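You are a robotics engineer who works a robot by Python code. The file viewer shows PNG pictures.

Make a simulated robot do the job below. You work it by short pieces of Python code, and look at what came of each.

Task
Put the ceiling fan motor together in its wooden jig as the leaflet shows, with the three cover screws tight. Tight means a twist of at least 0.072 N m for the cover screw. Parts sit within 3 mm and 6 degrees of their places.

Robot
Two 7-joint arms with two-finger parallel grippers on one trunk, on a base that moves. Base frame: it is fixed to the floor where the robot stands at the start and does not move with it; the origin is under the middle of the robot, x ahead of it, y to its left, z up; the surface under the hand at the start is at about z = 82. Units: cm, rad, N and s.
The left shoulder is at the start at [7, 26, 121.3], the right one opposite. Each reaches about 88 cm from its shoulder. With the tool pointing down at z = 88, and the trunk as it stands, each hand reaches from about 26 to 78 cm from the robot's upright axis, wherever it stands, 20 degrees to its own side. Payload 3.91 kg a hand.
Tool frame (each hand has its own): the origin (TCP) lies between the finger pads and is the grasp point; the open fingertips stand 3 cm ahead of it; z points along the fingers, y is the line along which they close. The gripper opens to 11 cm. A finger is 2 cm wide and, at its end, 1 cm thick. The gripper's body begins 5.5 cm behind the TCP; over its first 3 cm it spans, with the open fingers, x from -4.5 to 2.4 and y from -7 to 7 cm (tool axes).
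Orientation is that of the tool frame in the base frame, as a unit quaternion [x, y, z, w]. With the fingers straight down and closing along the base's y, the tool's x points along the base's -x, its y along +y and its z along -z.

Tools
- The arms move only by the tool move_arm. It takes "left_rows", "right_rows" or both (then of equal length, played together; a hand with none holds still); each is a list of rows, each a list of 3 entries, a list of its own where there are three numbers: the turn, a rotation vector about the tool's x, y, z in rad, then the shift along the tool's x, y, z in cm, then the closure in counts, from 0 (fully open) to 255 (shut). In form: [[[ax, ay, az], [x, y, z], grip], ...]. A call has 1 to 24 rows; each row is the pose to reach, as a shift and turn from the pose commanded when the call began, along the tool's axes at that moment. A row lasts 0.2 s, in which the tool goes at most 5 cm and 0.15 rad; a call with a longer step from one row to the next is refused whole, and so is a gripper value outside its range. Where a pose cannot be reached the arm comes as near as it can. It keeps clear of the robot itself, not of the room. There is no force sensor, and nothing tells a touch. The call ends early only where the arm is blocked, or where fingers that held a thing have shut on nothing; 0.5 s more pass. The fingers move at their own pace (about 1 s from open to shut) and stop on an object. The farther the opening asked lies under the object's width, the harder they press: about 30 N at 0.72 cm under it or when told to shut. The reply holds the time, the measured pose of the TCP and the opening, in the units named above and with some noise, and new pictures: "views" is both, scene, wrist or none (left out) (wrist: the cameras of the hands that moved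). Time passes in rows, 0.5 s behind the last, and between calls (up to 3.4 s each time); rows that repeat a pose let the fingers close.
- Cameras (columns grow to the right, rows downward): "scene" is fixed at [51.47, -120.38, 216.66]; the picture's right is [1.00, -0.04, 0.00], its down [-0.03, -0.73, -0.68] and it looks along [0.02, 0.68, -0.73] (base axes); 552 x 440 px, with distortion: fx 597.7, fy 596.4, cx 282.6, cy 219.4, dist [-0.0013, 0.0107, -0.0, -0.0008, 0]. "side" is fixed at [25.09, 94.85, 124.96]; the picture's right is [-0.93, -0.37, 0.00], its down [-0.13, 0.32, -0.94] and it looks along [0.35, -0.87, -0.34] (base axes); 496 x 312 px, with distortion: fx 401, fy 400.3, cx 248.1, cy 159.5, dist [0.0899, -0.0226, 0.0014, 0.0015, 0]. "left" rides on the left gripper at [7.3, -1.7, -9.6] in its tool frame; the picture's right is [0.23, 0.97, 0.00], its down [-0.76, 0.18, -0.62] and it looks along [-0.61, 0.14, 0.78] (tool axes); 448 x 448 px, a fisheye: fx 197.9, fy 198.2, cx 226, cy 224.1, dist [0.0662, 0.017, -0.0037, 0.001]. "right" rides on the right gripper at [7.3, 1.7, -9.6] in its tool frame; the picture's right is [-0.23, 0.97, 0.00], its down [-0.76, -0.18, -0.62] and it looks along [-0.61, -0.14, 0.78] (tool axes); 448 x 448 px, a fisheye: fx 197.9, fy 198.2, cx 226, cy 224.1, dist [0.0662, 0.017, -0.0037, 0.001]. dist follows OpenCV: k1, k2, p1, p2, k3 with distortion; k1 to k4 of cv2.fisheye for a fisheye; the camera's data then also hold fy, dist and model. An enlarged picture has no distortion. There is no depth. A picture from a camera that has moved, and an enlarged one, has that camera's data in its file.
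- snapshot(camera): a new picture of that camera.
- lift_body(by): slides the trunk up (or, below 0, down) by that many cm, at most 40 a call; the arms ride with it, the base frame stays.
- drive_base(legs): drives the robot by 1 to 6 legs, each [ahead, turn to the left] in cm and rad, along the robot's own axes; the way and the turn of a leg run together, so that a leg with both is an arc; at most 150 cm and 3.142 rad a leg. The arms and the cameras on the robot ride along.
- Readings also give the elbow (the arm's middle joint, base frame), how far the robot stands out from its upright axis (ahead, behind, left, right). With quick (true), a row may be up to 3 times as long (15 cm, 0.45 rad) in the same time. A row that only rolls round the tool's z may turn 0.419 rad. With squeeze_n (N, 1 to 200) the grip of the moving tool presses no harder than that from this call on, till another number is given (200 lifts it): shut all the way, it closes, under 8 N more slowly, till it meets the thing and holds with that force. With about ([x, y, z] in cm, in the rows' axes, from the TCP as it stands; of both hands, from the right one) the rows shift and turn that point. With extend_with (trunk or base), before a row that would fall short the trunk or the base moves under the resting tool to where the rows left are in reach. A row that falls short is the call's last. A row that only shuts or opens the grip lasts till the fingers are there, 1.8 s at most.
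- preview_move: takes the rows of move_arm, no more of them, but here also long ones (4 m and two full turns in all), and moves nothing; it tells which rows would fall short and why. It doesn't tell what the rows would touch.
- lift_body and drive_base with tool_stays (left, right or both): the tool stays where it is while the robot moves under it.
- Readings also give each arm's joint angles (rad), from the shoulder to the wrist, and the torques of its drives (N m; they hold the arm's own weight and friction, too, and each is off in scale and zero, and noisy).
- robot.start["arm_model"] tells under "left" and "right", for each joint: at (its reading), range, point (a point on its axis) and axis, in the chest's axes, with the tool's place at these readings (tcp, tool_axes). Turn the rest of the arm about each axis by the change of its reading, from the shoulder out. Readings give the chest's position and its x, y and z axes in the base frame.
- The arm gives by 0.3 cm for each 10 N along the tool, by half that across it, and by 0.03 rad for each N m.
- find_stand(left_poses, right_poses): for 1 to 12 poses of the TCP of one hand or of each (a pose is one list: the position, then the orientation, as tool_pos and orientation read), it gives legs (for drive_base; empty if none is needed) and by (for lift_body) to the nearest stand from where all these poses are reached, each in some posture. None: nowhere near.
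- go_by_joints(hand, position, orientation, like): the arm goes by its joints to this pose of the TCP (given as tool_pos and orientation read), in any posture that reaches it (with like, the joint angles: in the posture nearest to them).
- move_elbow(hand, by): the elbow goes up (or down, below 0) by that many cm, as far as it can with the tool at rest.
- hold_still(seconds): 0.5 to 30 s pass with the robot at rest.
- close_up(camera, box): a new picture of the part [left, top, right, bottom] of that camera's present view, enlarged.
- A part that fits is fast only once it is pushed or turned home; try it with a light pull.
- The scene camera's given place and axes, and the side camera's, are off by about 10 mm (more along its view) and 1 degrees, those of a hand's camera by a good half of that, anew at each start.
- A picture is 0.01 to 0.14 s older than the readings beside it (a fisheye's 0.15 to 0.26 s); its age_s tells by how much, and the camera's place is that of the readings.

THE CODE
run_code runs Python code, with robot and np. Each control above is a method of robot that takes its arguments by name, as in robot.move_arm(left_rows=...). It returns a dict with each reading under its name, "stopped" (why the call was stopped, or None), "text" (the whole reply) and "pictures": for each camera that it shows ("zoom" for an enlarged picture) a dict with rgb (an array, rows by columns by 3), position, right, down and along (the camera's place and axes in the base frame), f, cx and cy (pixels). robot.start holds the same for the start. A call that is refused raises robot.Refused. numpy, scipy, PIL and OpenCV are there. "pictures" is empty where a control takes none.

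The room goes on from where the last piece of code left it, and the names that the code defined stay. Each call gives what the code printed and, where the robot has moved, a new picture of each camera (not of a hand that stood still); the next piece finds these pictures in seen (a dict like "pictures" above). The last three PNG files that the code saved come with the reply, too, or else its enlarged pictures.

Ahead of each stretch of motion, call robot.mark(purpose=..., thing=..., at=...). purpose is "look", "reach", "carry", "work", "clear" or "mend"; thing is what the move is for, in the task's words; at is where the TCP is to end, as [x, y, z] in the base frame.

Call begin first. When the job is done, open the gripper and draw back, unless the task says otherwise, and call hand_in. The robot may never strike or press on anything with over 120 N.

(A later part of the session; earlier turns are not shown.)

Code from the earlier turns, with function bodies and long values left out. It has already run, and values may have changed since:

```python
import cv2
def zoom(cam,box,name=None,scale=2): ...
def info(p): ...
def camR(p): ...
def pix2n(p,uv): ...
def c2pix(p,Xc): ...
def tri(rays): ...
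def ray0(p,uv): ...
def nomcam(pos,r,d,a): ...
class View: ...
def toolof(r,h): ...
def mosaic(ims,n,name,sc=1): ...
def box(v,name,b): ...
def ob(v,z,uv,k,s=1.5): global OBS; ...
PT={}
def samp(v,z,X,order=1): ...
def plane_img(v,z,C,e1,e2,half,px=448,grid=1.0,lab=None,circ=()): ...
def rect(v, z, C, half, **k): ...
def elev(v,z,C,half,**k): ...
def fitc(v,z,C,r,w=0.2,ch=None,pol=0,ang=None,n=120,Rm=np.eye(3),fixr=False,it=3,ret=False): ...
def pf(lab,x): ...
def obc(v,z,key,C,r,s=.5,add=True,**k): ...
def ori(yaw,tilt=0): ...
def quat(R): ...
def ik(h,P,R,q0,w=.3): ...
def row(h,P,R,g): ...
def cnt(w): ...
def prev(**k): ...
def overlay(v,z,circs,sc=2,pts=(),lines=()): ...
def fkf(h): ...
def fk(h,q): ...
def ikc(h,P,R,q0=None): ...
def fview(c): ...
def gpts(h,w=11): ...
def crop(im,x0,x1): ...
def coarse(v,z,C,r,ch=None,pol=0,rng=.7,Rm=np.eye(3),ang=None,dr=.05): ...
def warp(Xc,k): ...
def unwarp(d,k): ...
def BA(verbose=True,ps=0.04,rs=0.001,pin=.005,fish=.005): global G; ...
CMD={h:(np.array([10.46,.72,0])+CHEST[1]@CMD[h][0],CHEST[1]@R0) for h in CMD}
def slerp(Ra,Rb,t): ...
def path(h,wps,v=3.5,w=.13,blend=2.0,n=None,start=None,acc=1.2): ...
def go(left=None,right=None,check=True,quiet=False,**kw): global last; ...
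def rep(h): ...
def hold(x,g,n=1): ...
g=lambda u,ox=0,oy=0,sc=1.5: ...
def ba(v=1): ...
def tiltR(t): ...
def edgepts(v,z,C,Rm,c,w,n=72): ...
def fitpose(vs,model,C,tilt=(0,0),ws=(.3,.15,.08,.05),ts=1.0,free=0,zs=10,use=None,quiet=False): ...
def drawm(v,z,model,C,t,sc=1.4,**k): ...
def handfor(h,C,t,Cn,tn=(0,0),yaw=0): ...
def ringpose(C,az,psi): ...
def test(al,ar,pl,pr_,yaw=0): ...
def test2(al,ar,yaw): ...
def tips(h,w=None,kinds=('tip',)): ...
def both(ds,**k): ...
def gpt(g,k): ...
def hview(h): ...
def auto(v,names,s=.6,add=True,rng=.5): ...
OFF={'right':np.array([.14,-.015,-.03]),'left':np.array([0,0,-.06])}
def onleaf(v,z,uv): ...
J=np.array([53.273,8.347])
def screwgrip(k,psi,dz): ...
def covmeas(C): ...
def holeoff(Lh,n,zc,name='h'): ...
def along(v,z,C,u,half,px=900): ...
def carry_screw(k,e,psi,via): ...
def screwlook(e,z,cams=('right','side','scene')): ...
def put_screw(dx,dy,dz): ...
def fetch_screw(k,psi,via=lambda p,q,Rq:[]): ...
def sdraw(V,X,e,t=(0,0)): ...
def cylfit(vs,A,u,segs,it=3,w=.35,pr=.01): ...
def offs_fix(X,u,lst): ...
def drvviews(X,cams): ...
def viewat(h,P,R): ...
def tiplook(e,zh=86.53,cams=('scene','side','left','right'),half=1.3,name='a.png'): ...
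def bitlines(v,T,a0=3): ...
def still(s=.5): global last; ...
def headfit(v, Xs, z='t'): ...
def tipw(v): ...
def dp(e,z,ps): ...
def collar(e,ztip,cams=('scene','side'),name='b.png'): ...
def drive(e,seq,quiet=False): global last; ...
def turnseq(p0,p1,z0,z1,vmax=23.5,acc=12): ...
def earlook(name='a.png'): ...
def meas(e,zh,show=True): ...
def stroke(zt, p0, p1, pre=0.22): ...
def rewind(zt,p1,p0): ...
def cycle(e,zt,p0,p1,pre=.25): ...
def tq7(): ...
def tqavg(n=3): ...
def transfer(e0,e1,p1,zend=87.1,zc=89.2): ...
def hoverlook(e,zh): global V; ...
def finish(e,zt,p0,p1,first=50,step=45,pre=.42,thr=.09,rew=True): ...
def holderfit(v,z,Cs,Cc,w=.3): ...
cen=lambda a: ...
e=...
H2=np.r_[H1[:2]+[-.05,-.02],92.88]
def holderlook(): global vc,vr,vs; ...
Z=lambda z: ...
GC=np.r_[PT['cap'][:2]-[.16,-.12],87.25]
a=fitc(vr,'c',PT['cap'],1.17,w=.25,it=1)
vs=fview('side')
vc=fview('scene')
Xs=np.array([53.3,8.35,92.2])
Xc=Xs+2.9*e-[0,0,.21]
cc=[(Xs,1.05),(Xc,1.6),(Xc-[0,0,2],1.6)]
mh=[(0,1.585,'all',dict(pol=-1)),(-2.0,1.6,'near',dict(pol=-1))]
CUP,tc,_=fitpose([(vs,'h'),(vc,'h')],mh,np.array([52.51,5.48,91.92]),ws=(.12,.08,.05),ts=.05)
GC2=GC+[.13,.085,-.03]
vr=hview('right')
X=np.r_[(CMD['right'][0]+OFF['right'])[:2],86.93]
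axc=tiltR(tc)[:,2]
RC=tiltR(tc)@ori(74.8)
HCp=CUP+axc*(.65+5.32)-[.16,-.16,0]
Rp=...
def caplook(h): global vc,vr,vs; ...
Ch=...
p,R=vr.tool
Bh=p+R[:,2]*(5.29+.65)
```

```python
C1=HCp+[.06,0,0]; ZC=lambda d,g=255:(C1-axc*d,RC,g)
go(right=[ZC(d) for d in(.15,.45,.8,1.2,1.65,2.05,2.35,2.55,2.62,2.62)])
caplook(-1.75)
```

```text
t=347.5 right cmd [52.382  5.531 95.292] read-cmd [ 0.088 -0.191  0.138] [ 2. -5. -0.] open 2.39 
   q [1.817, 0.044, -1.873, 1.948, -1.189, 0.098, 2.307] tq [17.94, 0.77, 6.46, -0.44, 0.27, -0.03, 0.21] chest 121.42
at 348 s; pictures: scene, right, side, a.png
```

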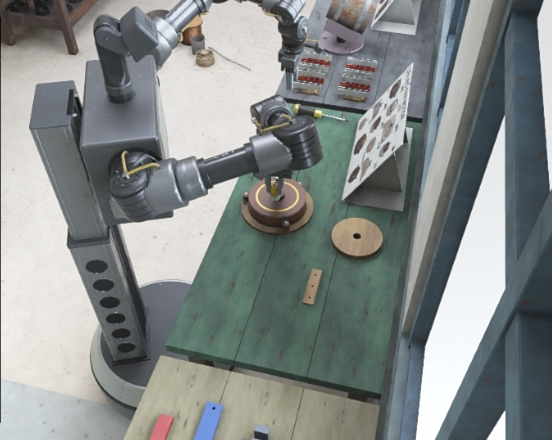

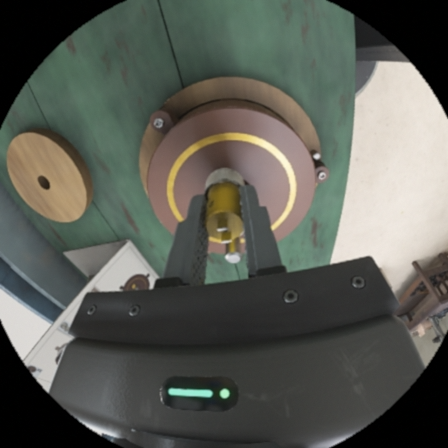

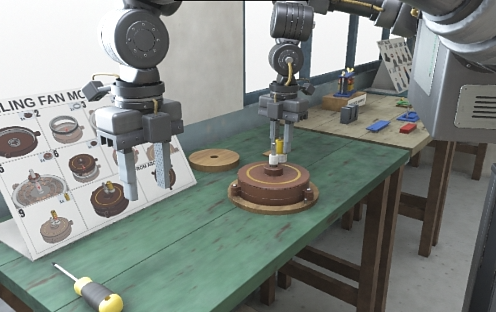

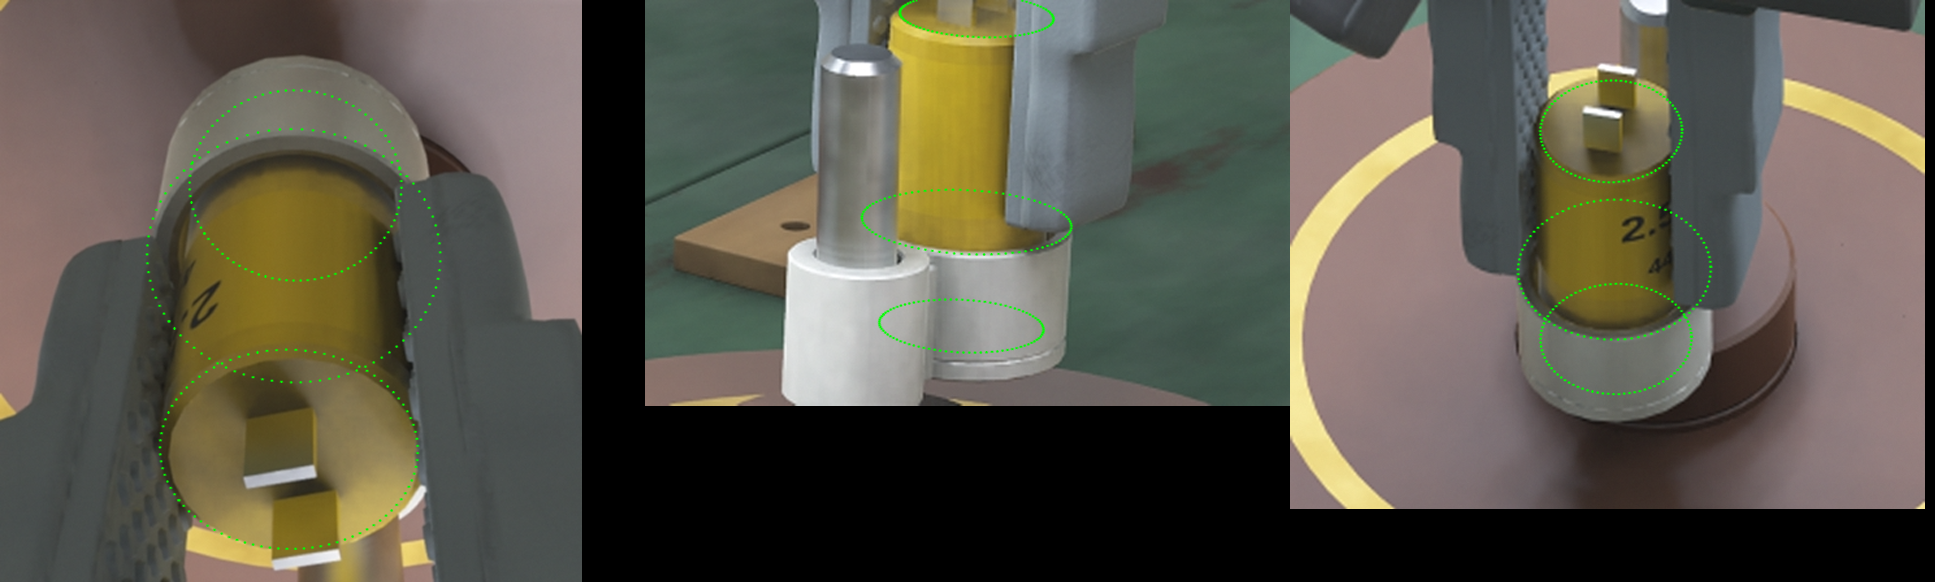

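```python
END=np.array([47.,-14.,108.])
robot.mark(purpose='clear',thing='capacitor',at=END.tolist())
go(right=[ZC(2.48),ZC(2.48,cnt(4.6))],quiet=True)
go(right=path('right',[(ZC(-3.5)[0],None,None),(END,ori(74.8),None)],v=3.0,blend=1.5,acc=.9)); still(2.0)
vs=fview('side'); vc=fview('scene'); vr=hview('right'); vl=hview('left'); ims=[]
for v in(vs,vc,vr):
    v.shoot('all',np.r_[J[:2],88.5],11.5,hz=6.5); ims.append(cv2.resize(v.z['all']['rgb'],None,fx=1.13,fy=1.13,interpolation=cv2.INTER_CUBIC))
for v in(vs,vc,vr):
    v.shoot('h',CUP+[.3,1,1],3.,hz=3.4); ims.append(cv2.resize(v.z['h']['rgb'],None,fx=1.13,fy=1.13,interpolation=cv2.INTER_CUBIC))
mosaic(ims,3,'a.png')
W3=earlook('b.png')
```

```text
t=351.8 right cmd [ 47. -14. 108.] read-cmd [ 0.21 -0.12  0.02] [-5. -4.  1.] open 4.63 
   q [2.663, 0.248, -2.557, 2.512, -0.476, 0.297, 2.29] tq [12.04, -0.57, 3.26, -2.11, -0.1, 0.07, 0.19] chest 121.45
at 354 s; pictures: scene, right, side, a.png, b.png
```

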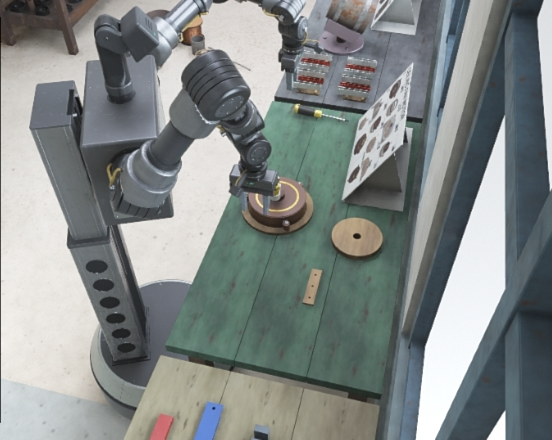

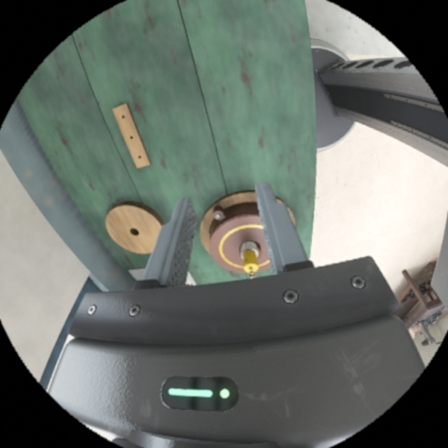

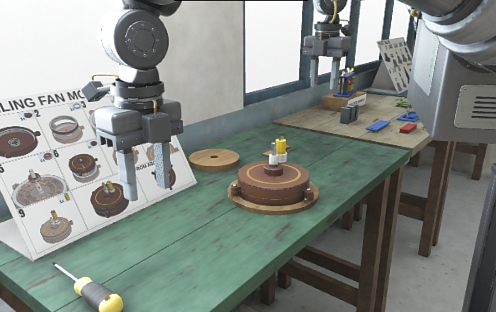

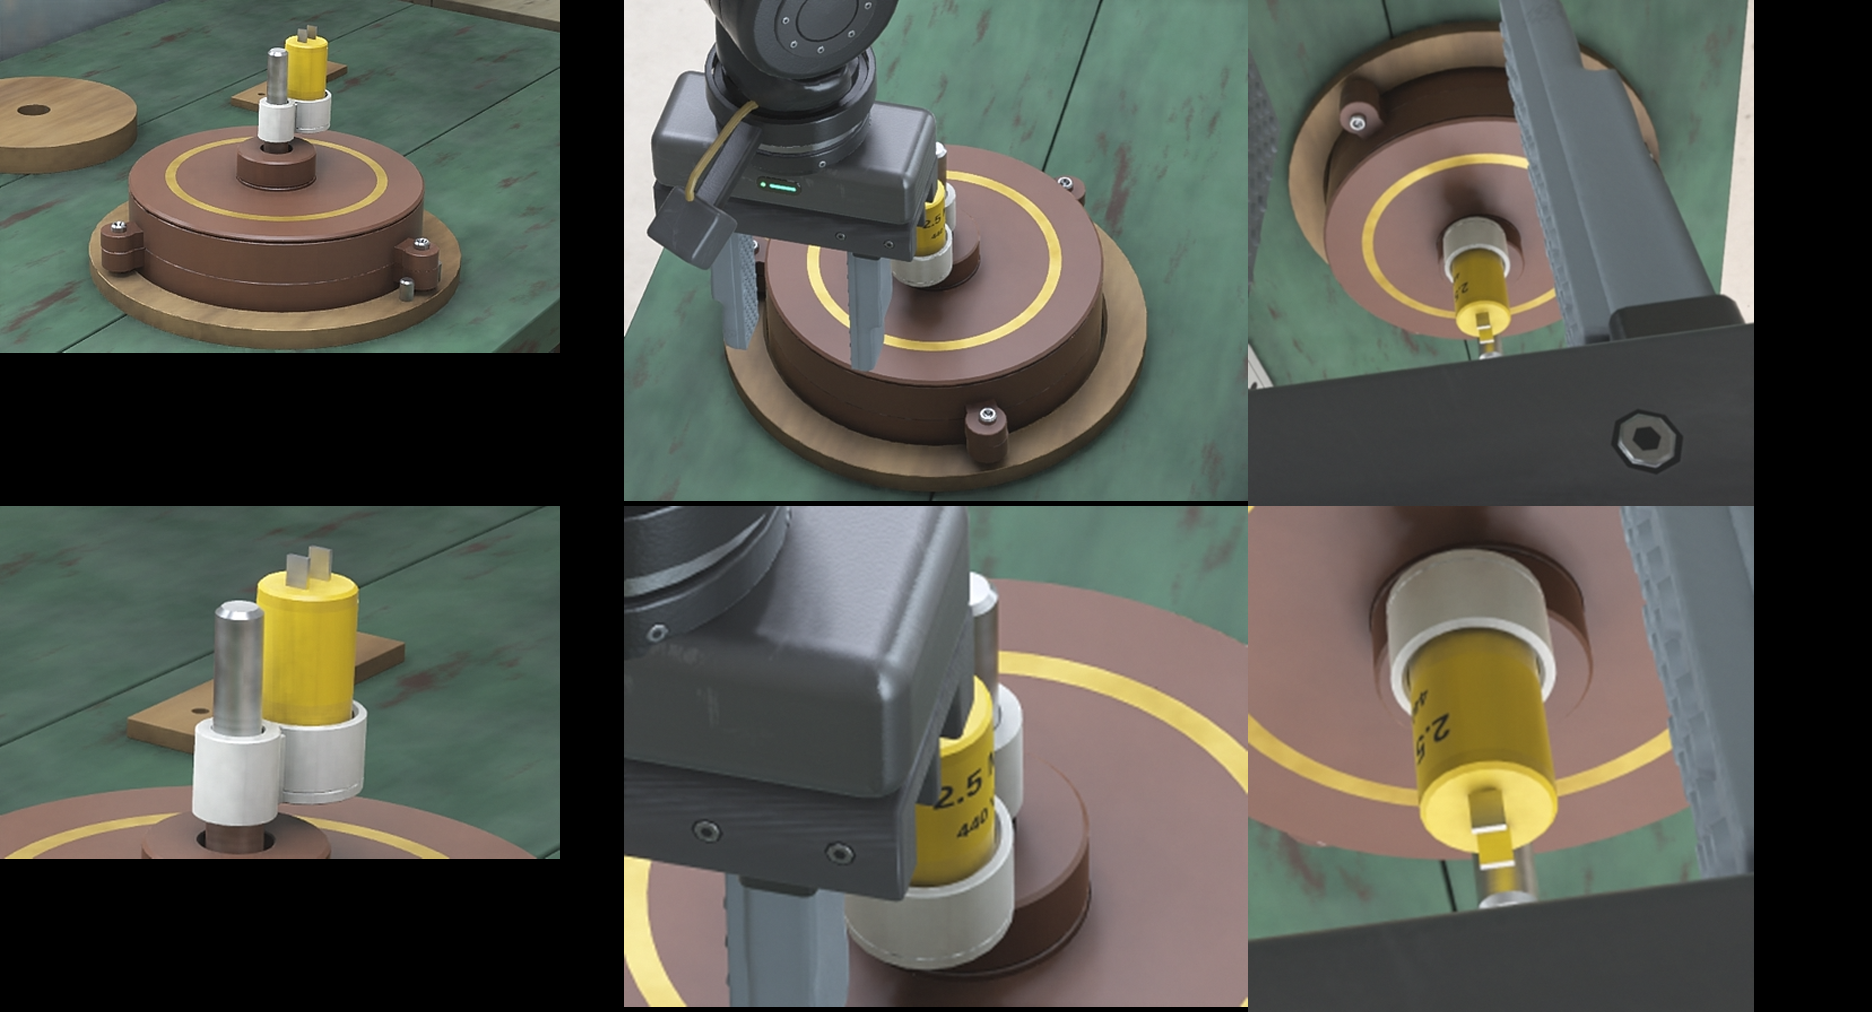

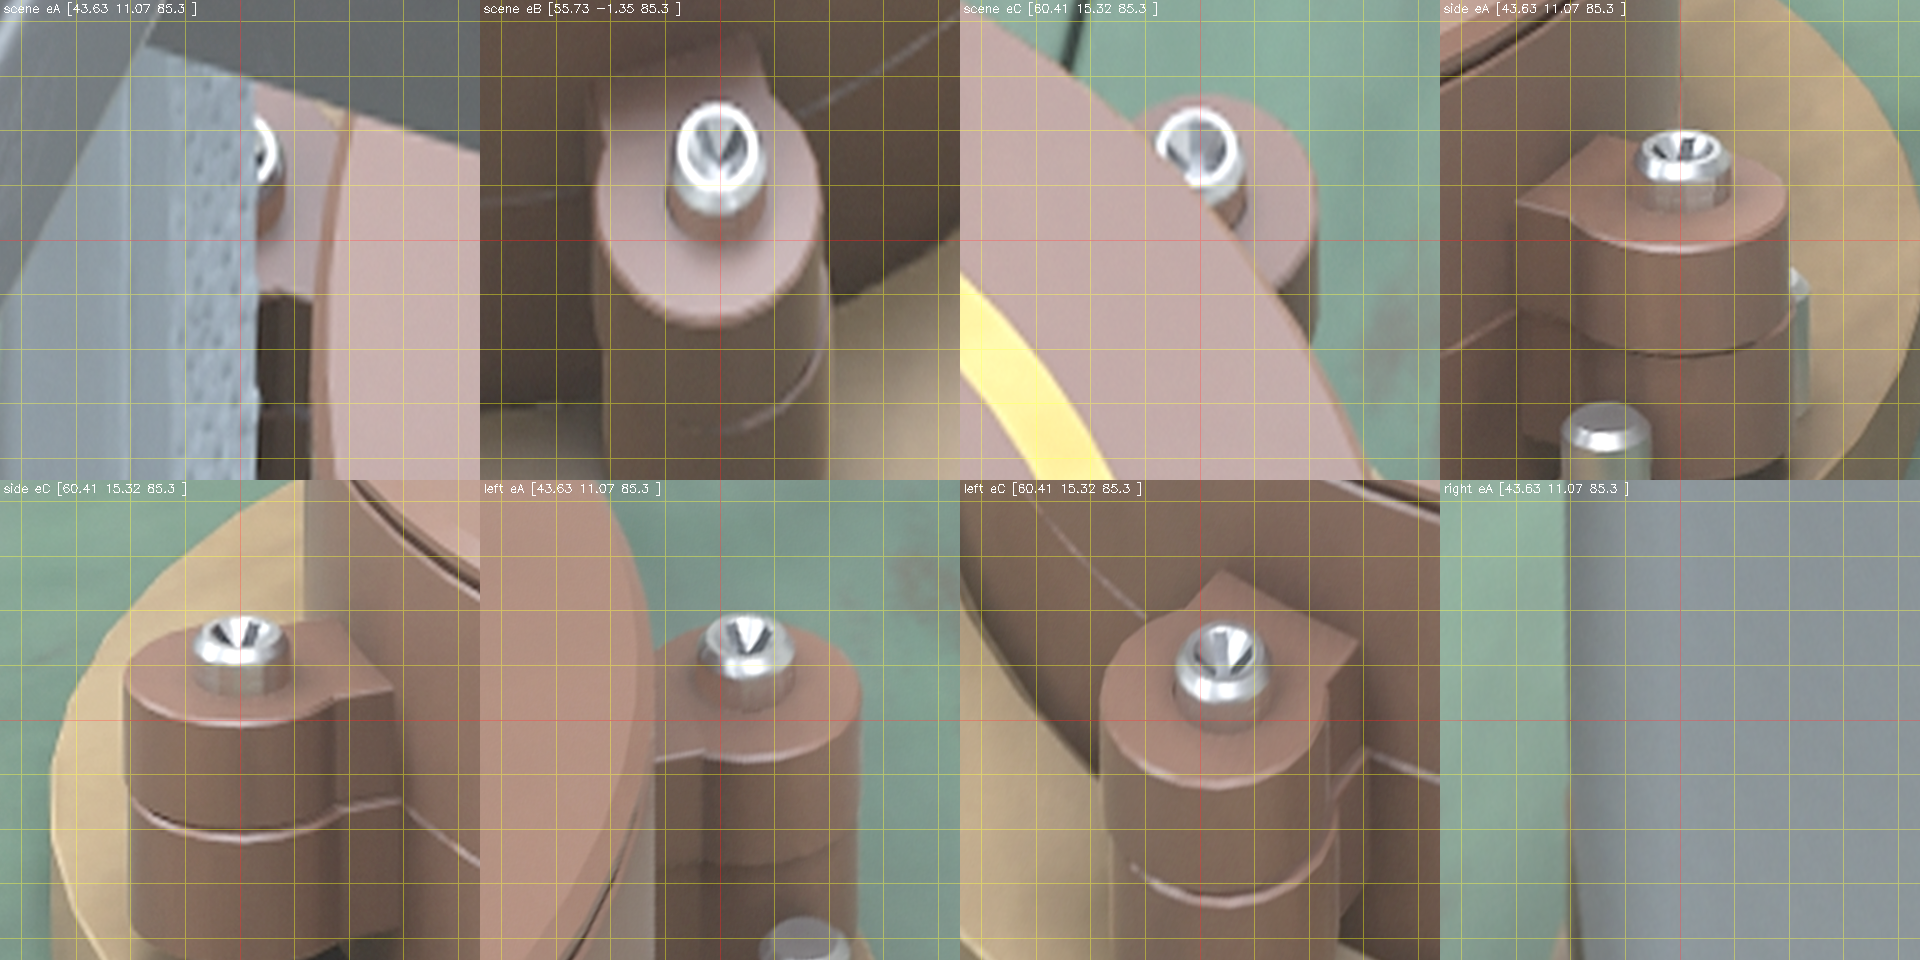

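```python
still(4.0)
vs=fview('side'); vc=fview('scene'); vl=hview('left')
for v in(vs,vc): v.shoot('h',CUP+[.3,1,1],3.,hz=3.6); v.shoot('d',np.array([70,54,83.2]),11,hz=3)
C2,t2,_=fitpose([(vs,'h'),(vc,'h')],[(0,1.585,'near',dict(pol=-1)),(-2.0,1.6,'near',dict(pol=-1))],CUP,tilt=tc,ws=(.12,.08,.05),ts=.01)
print('cup azimuth',np.degrees(np.arctan2(C2[1]-8.35,C2[0]-53.3)))
ax2=tiltR(t2)[:,2]; Rm=tiltR(t2)
cc=[(C2,1.585,Rm),(C2+ax2*3.25,1.15,Rm)]
tip0=np.array([79.79,50.91,82.48]); end0=tip0+20.5*np.array([np.cos(np.radians(161.6)),np.sin(np.radians(161.6)),.06])
mosaic([overlay(vs,'h',cc,1.6),overlay(vc,'h',cc,1.2),overlay(vs,'d',[],1.6,lines=[(tip0,end0)]),overlay(vc,'d',[],1.2,lines=[(tip0,end0)])],2,'a.png')
mosaic([robot.start['pictures']['scene']['rgb'],robot.snapshot(camera='scene')['pictures']['scene']['rgb'],robot.start['pictures']['side']['rgb'],robot.snapshot(camera='side')['pictures']['side']['rgb']],2,'b.png',1.6)
```

```text
pose [52.512  5.488 91.954] tilt deg [ 2.305 -0.151] | si0:19/-0.63/0.63 si1:18/+0.03/0.03 sc0:24/-0.24/0.27 sc1:31/+0.05/0.06
cup azimuth -105.39719278543434
at 358 s; pictures: scene, side, a.png, b.png
```

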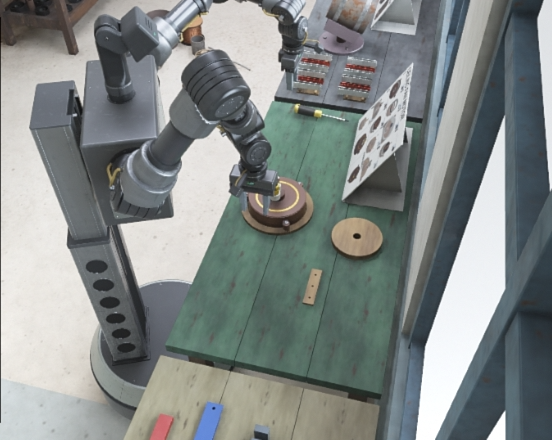

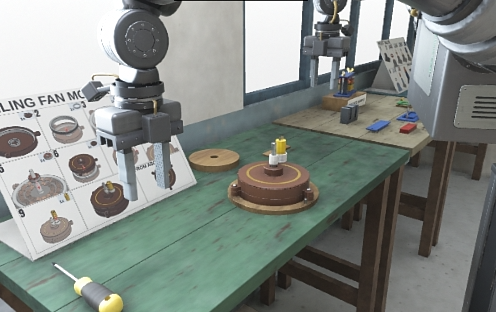

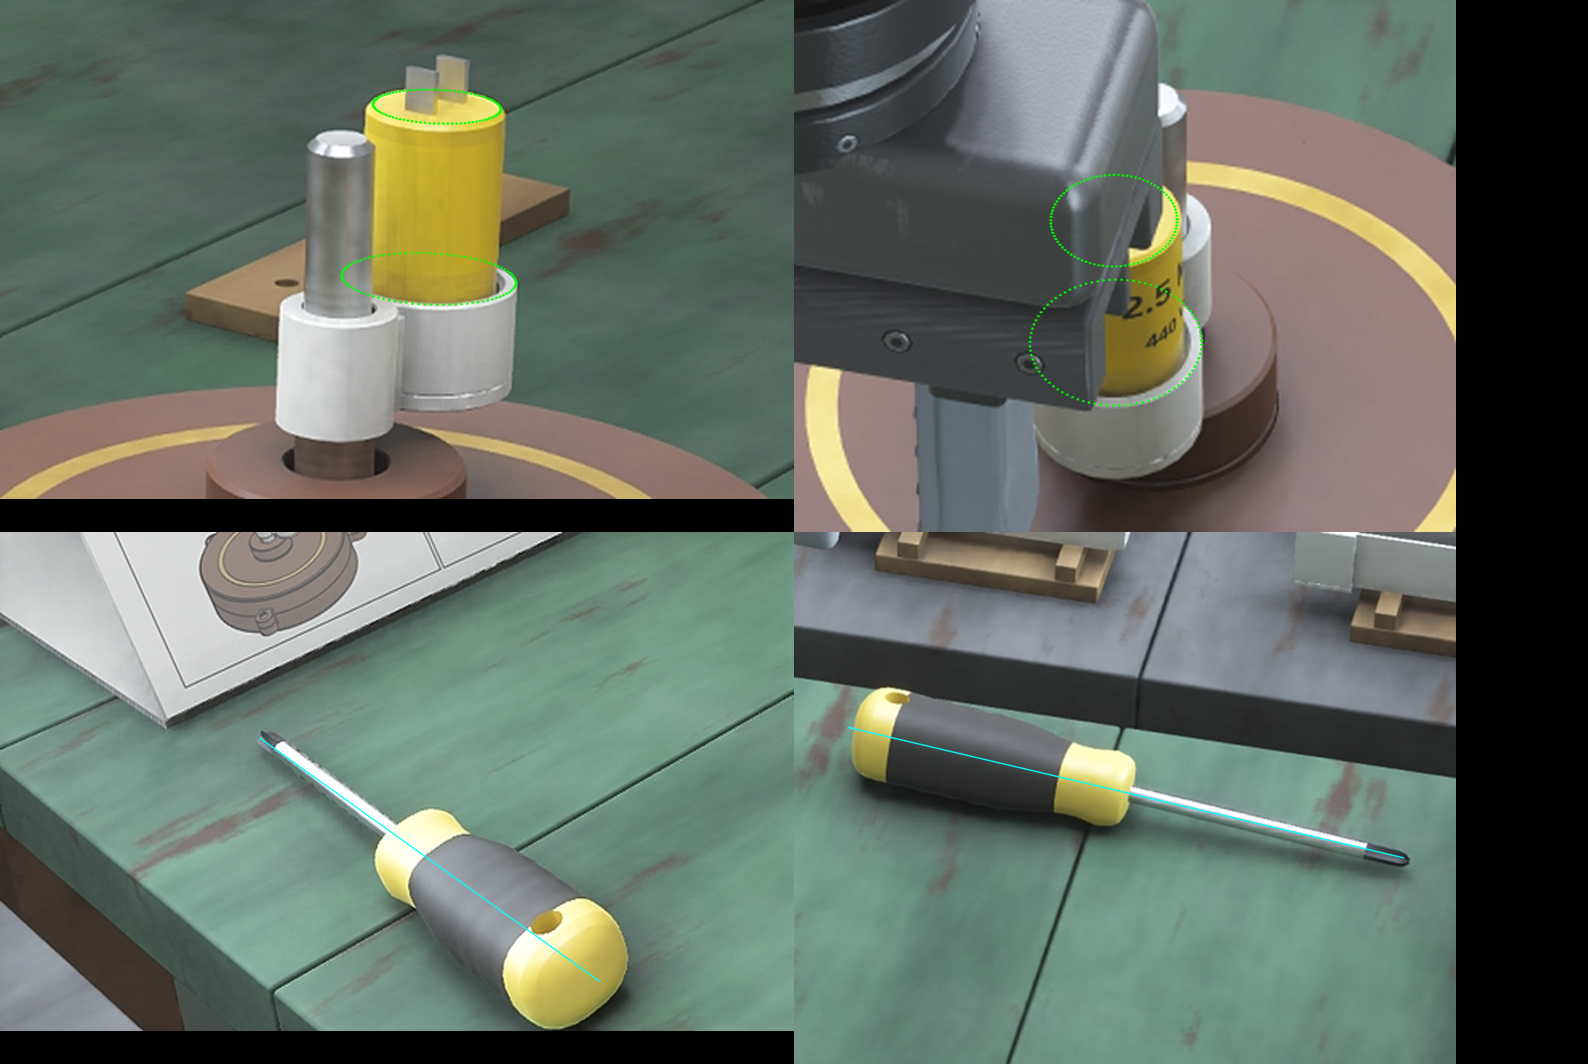

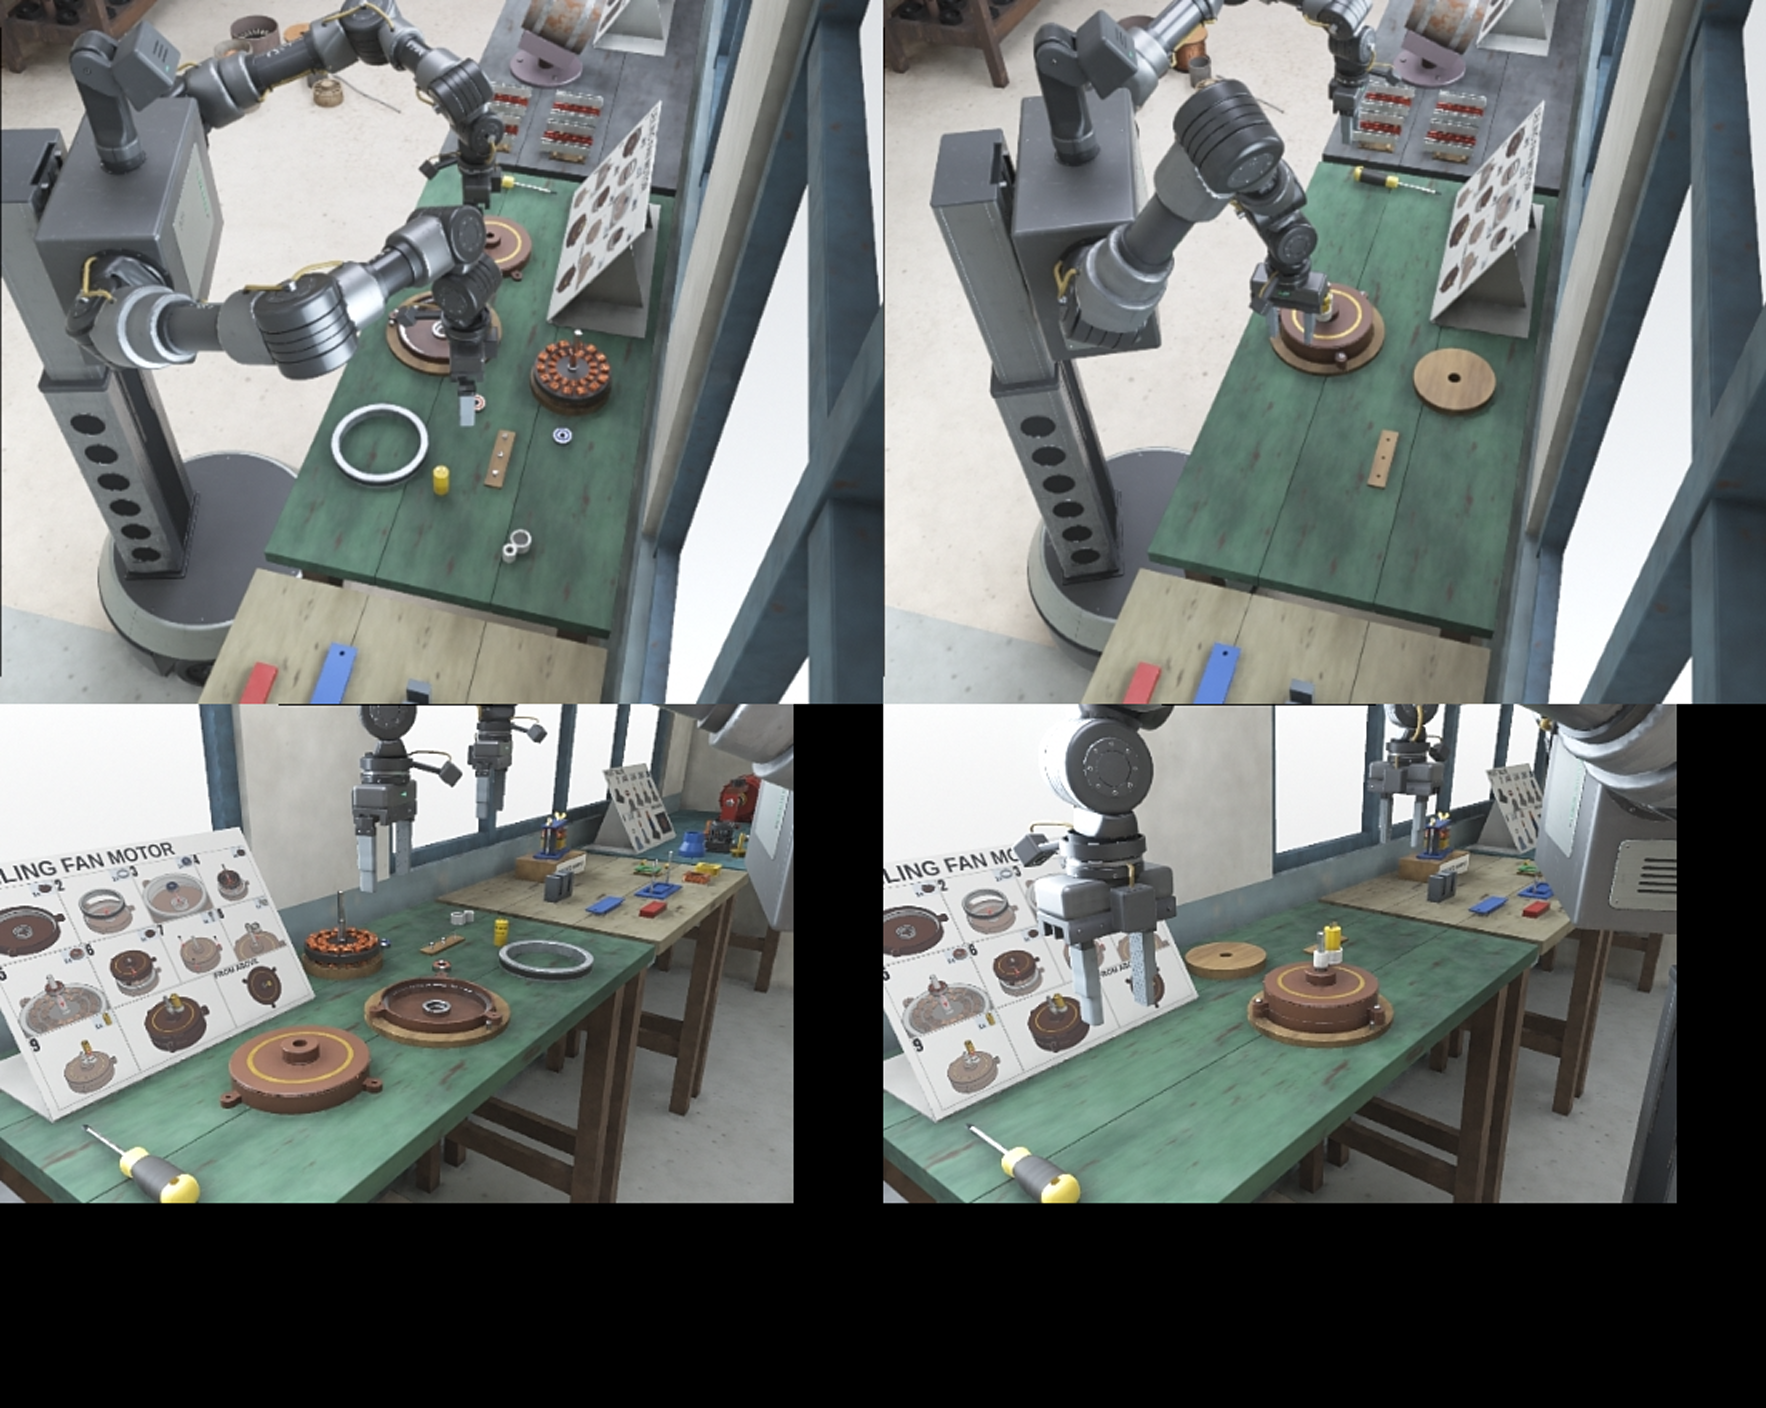

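Request:
hand_in()

```text
Handed in.
```

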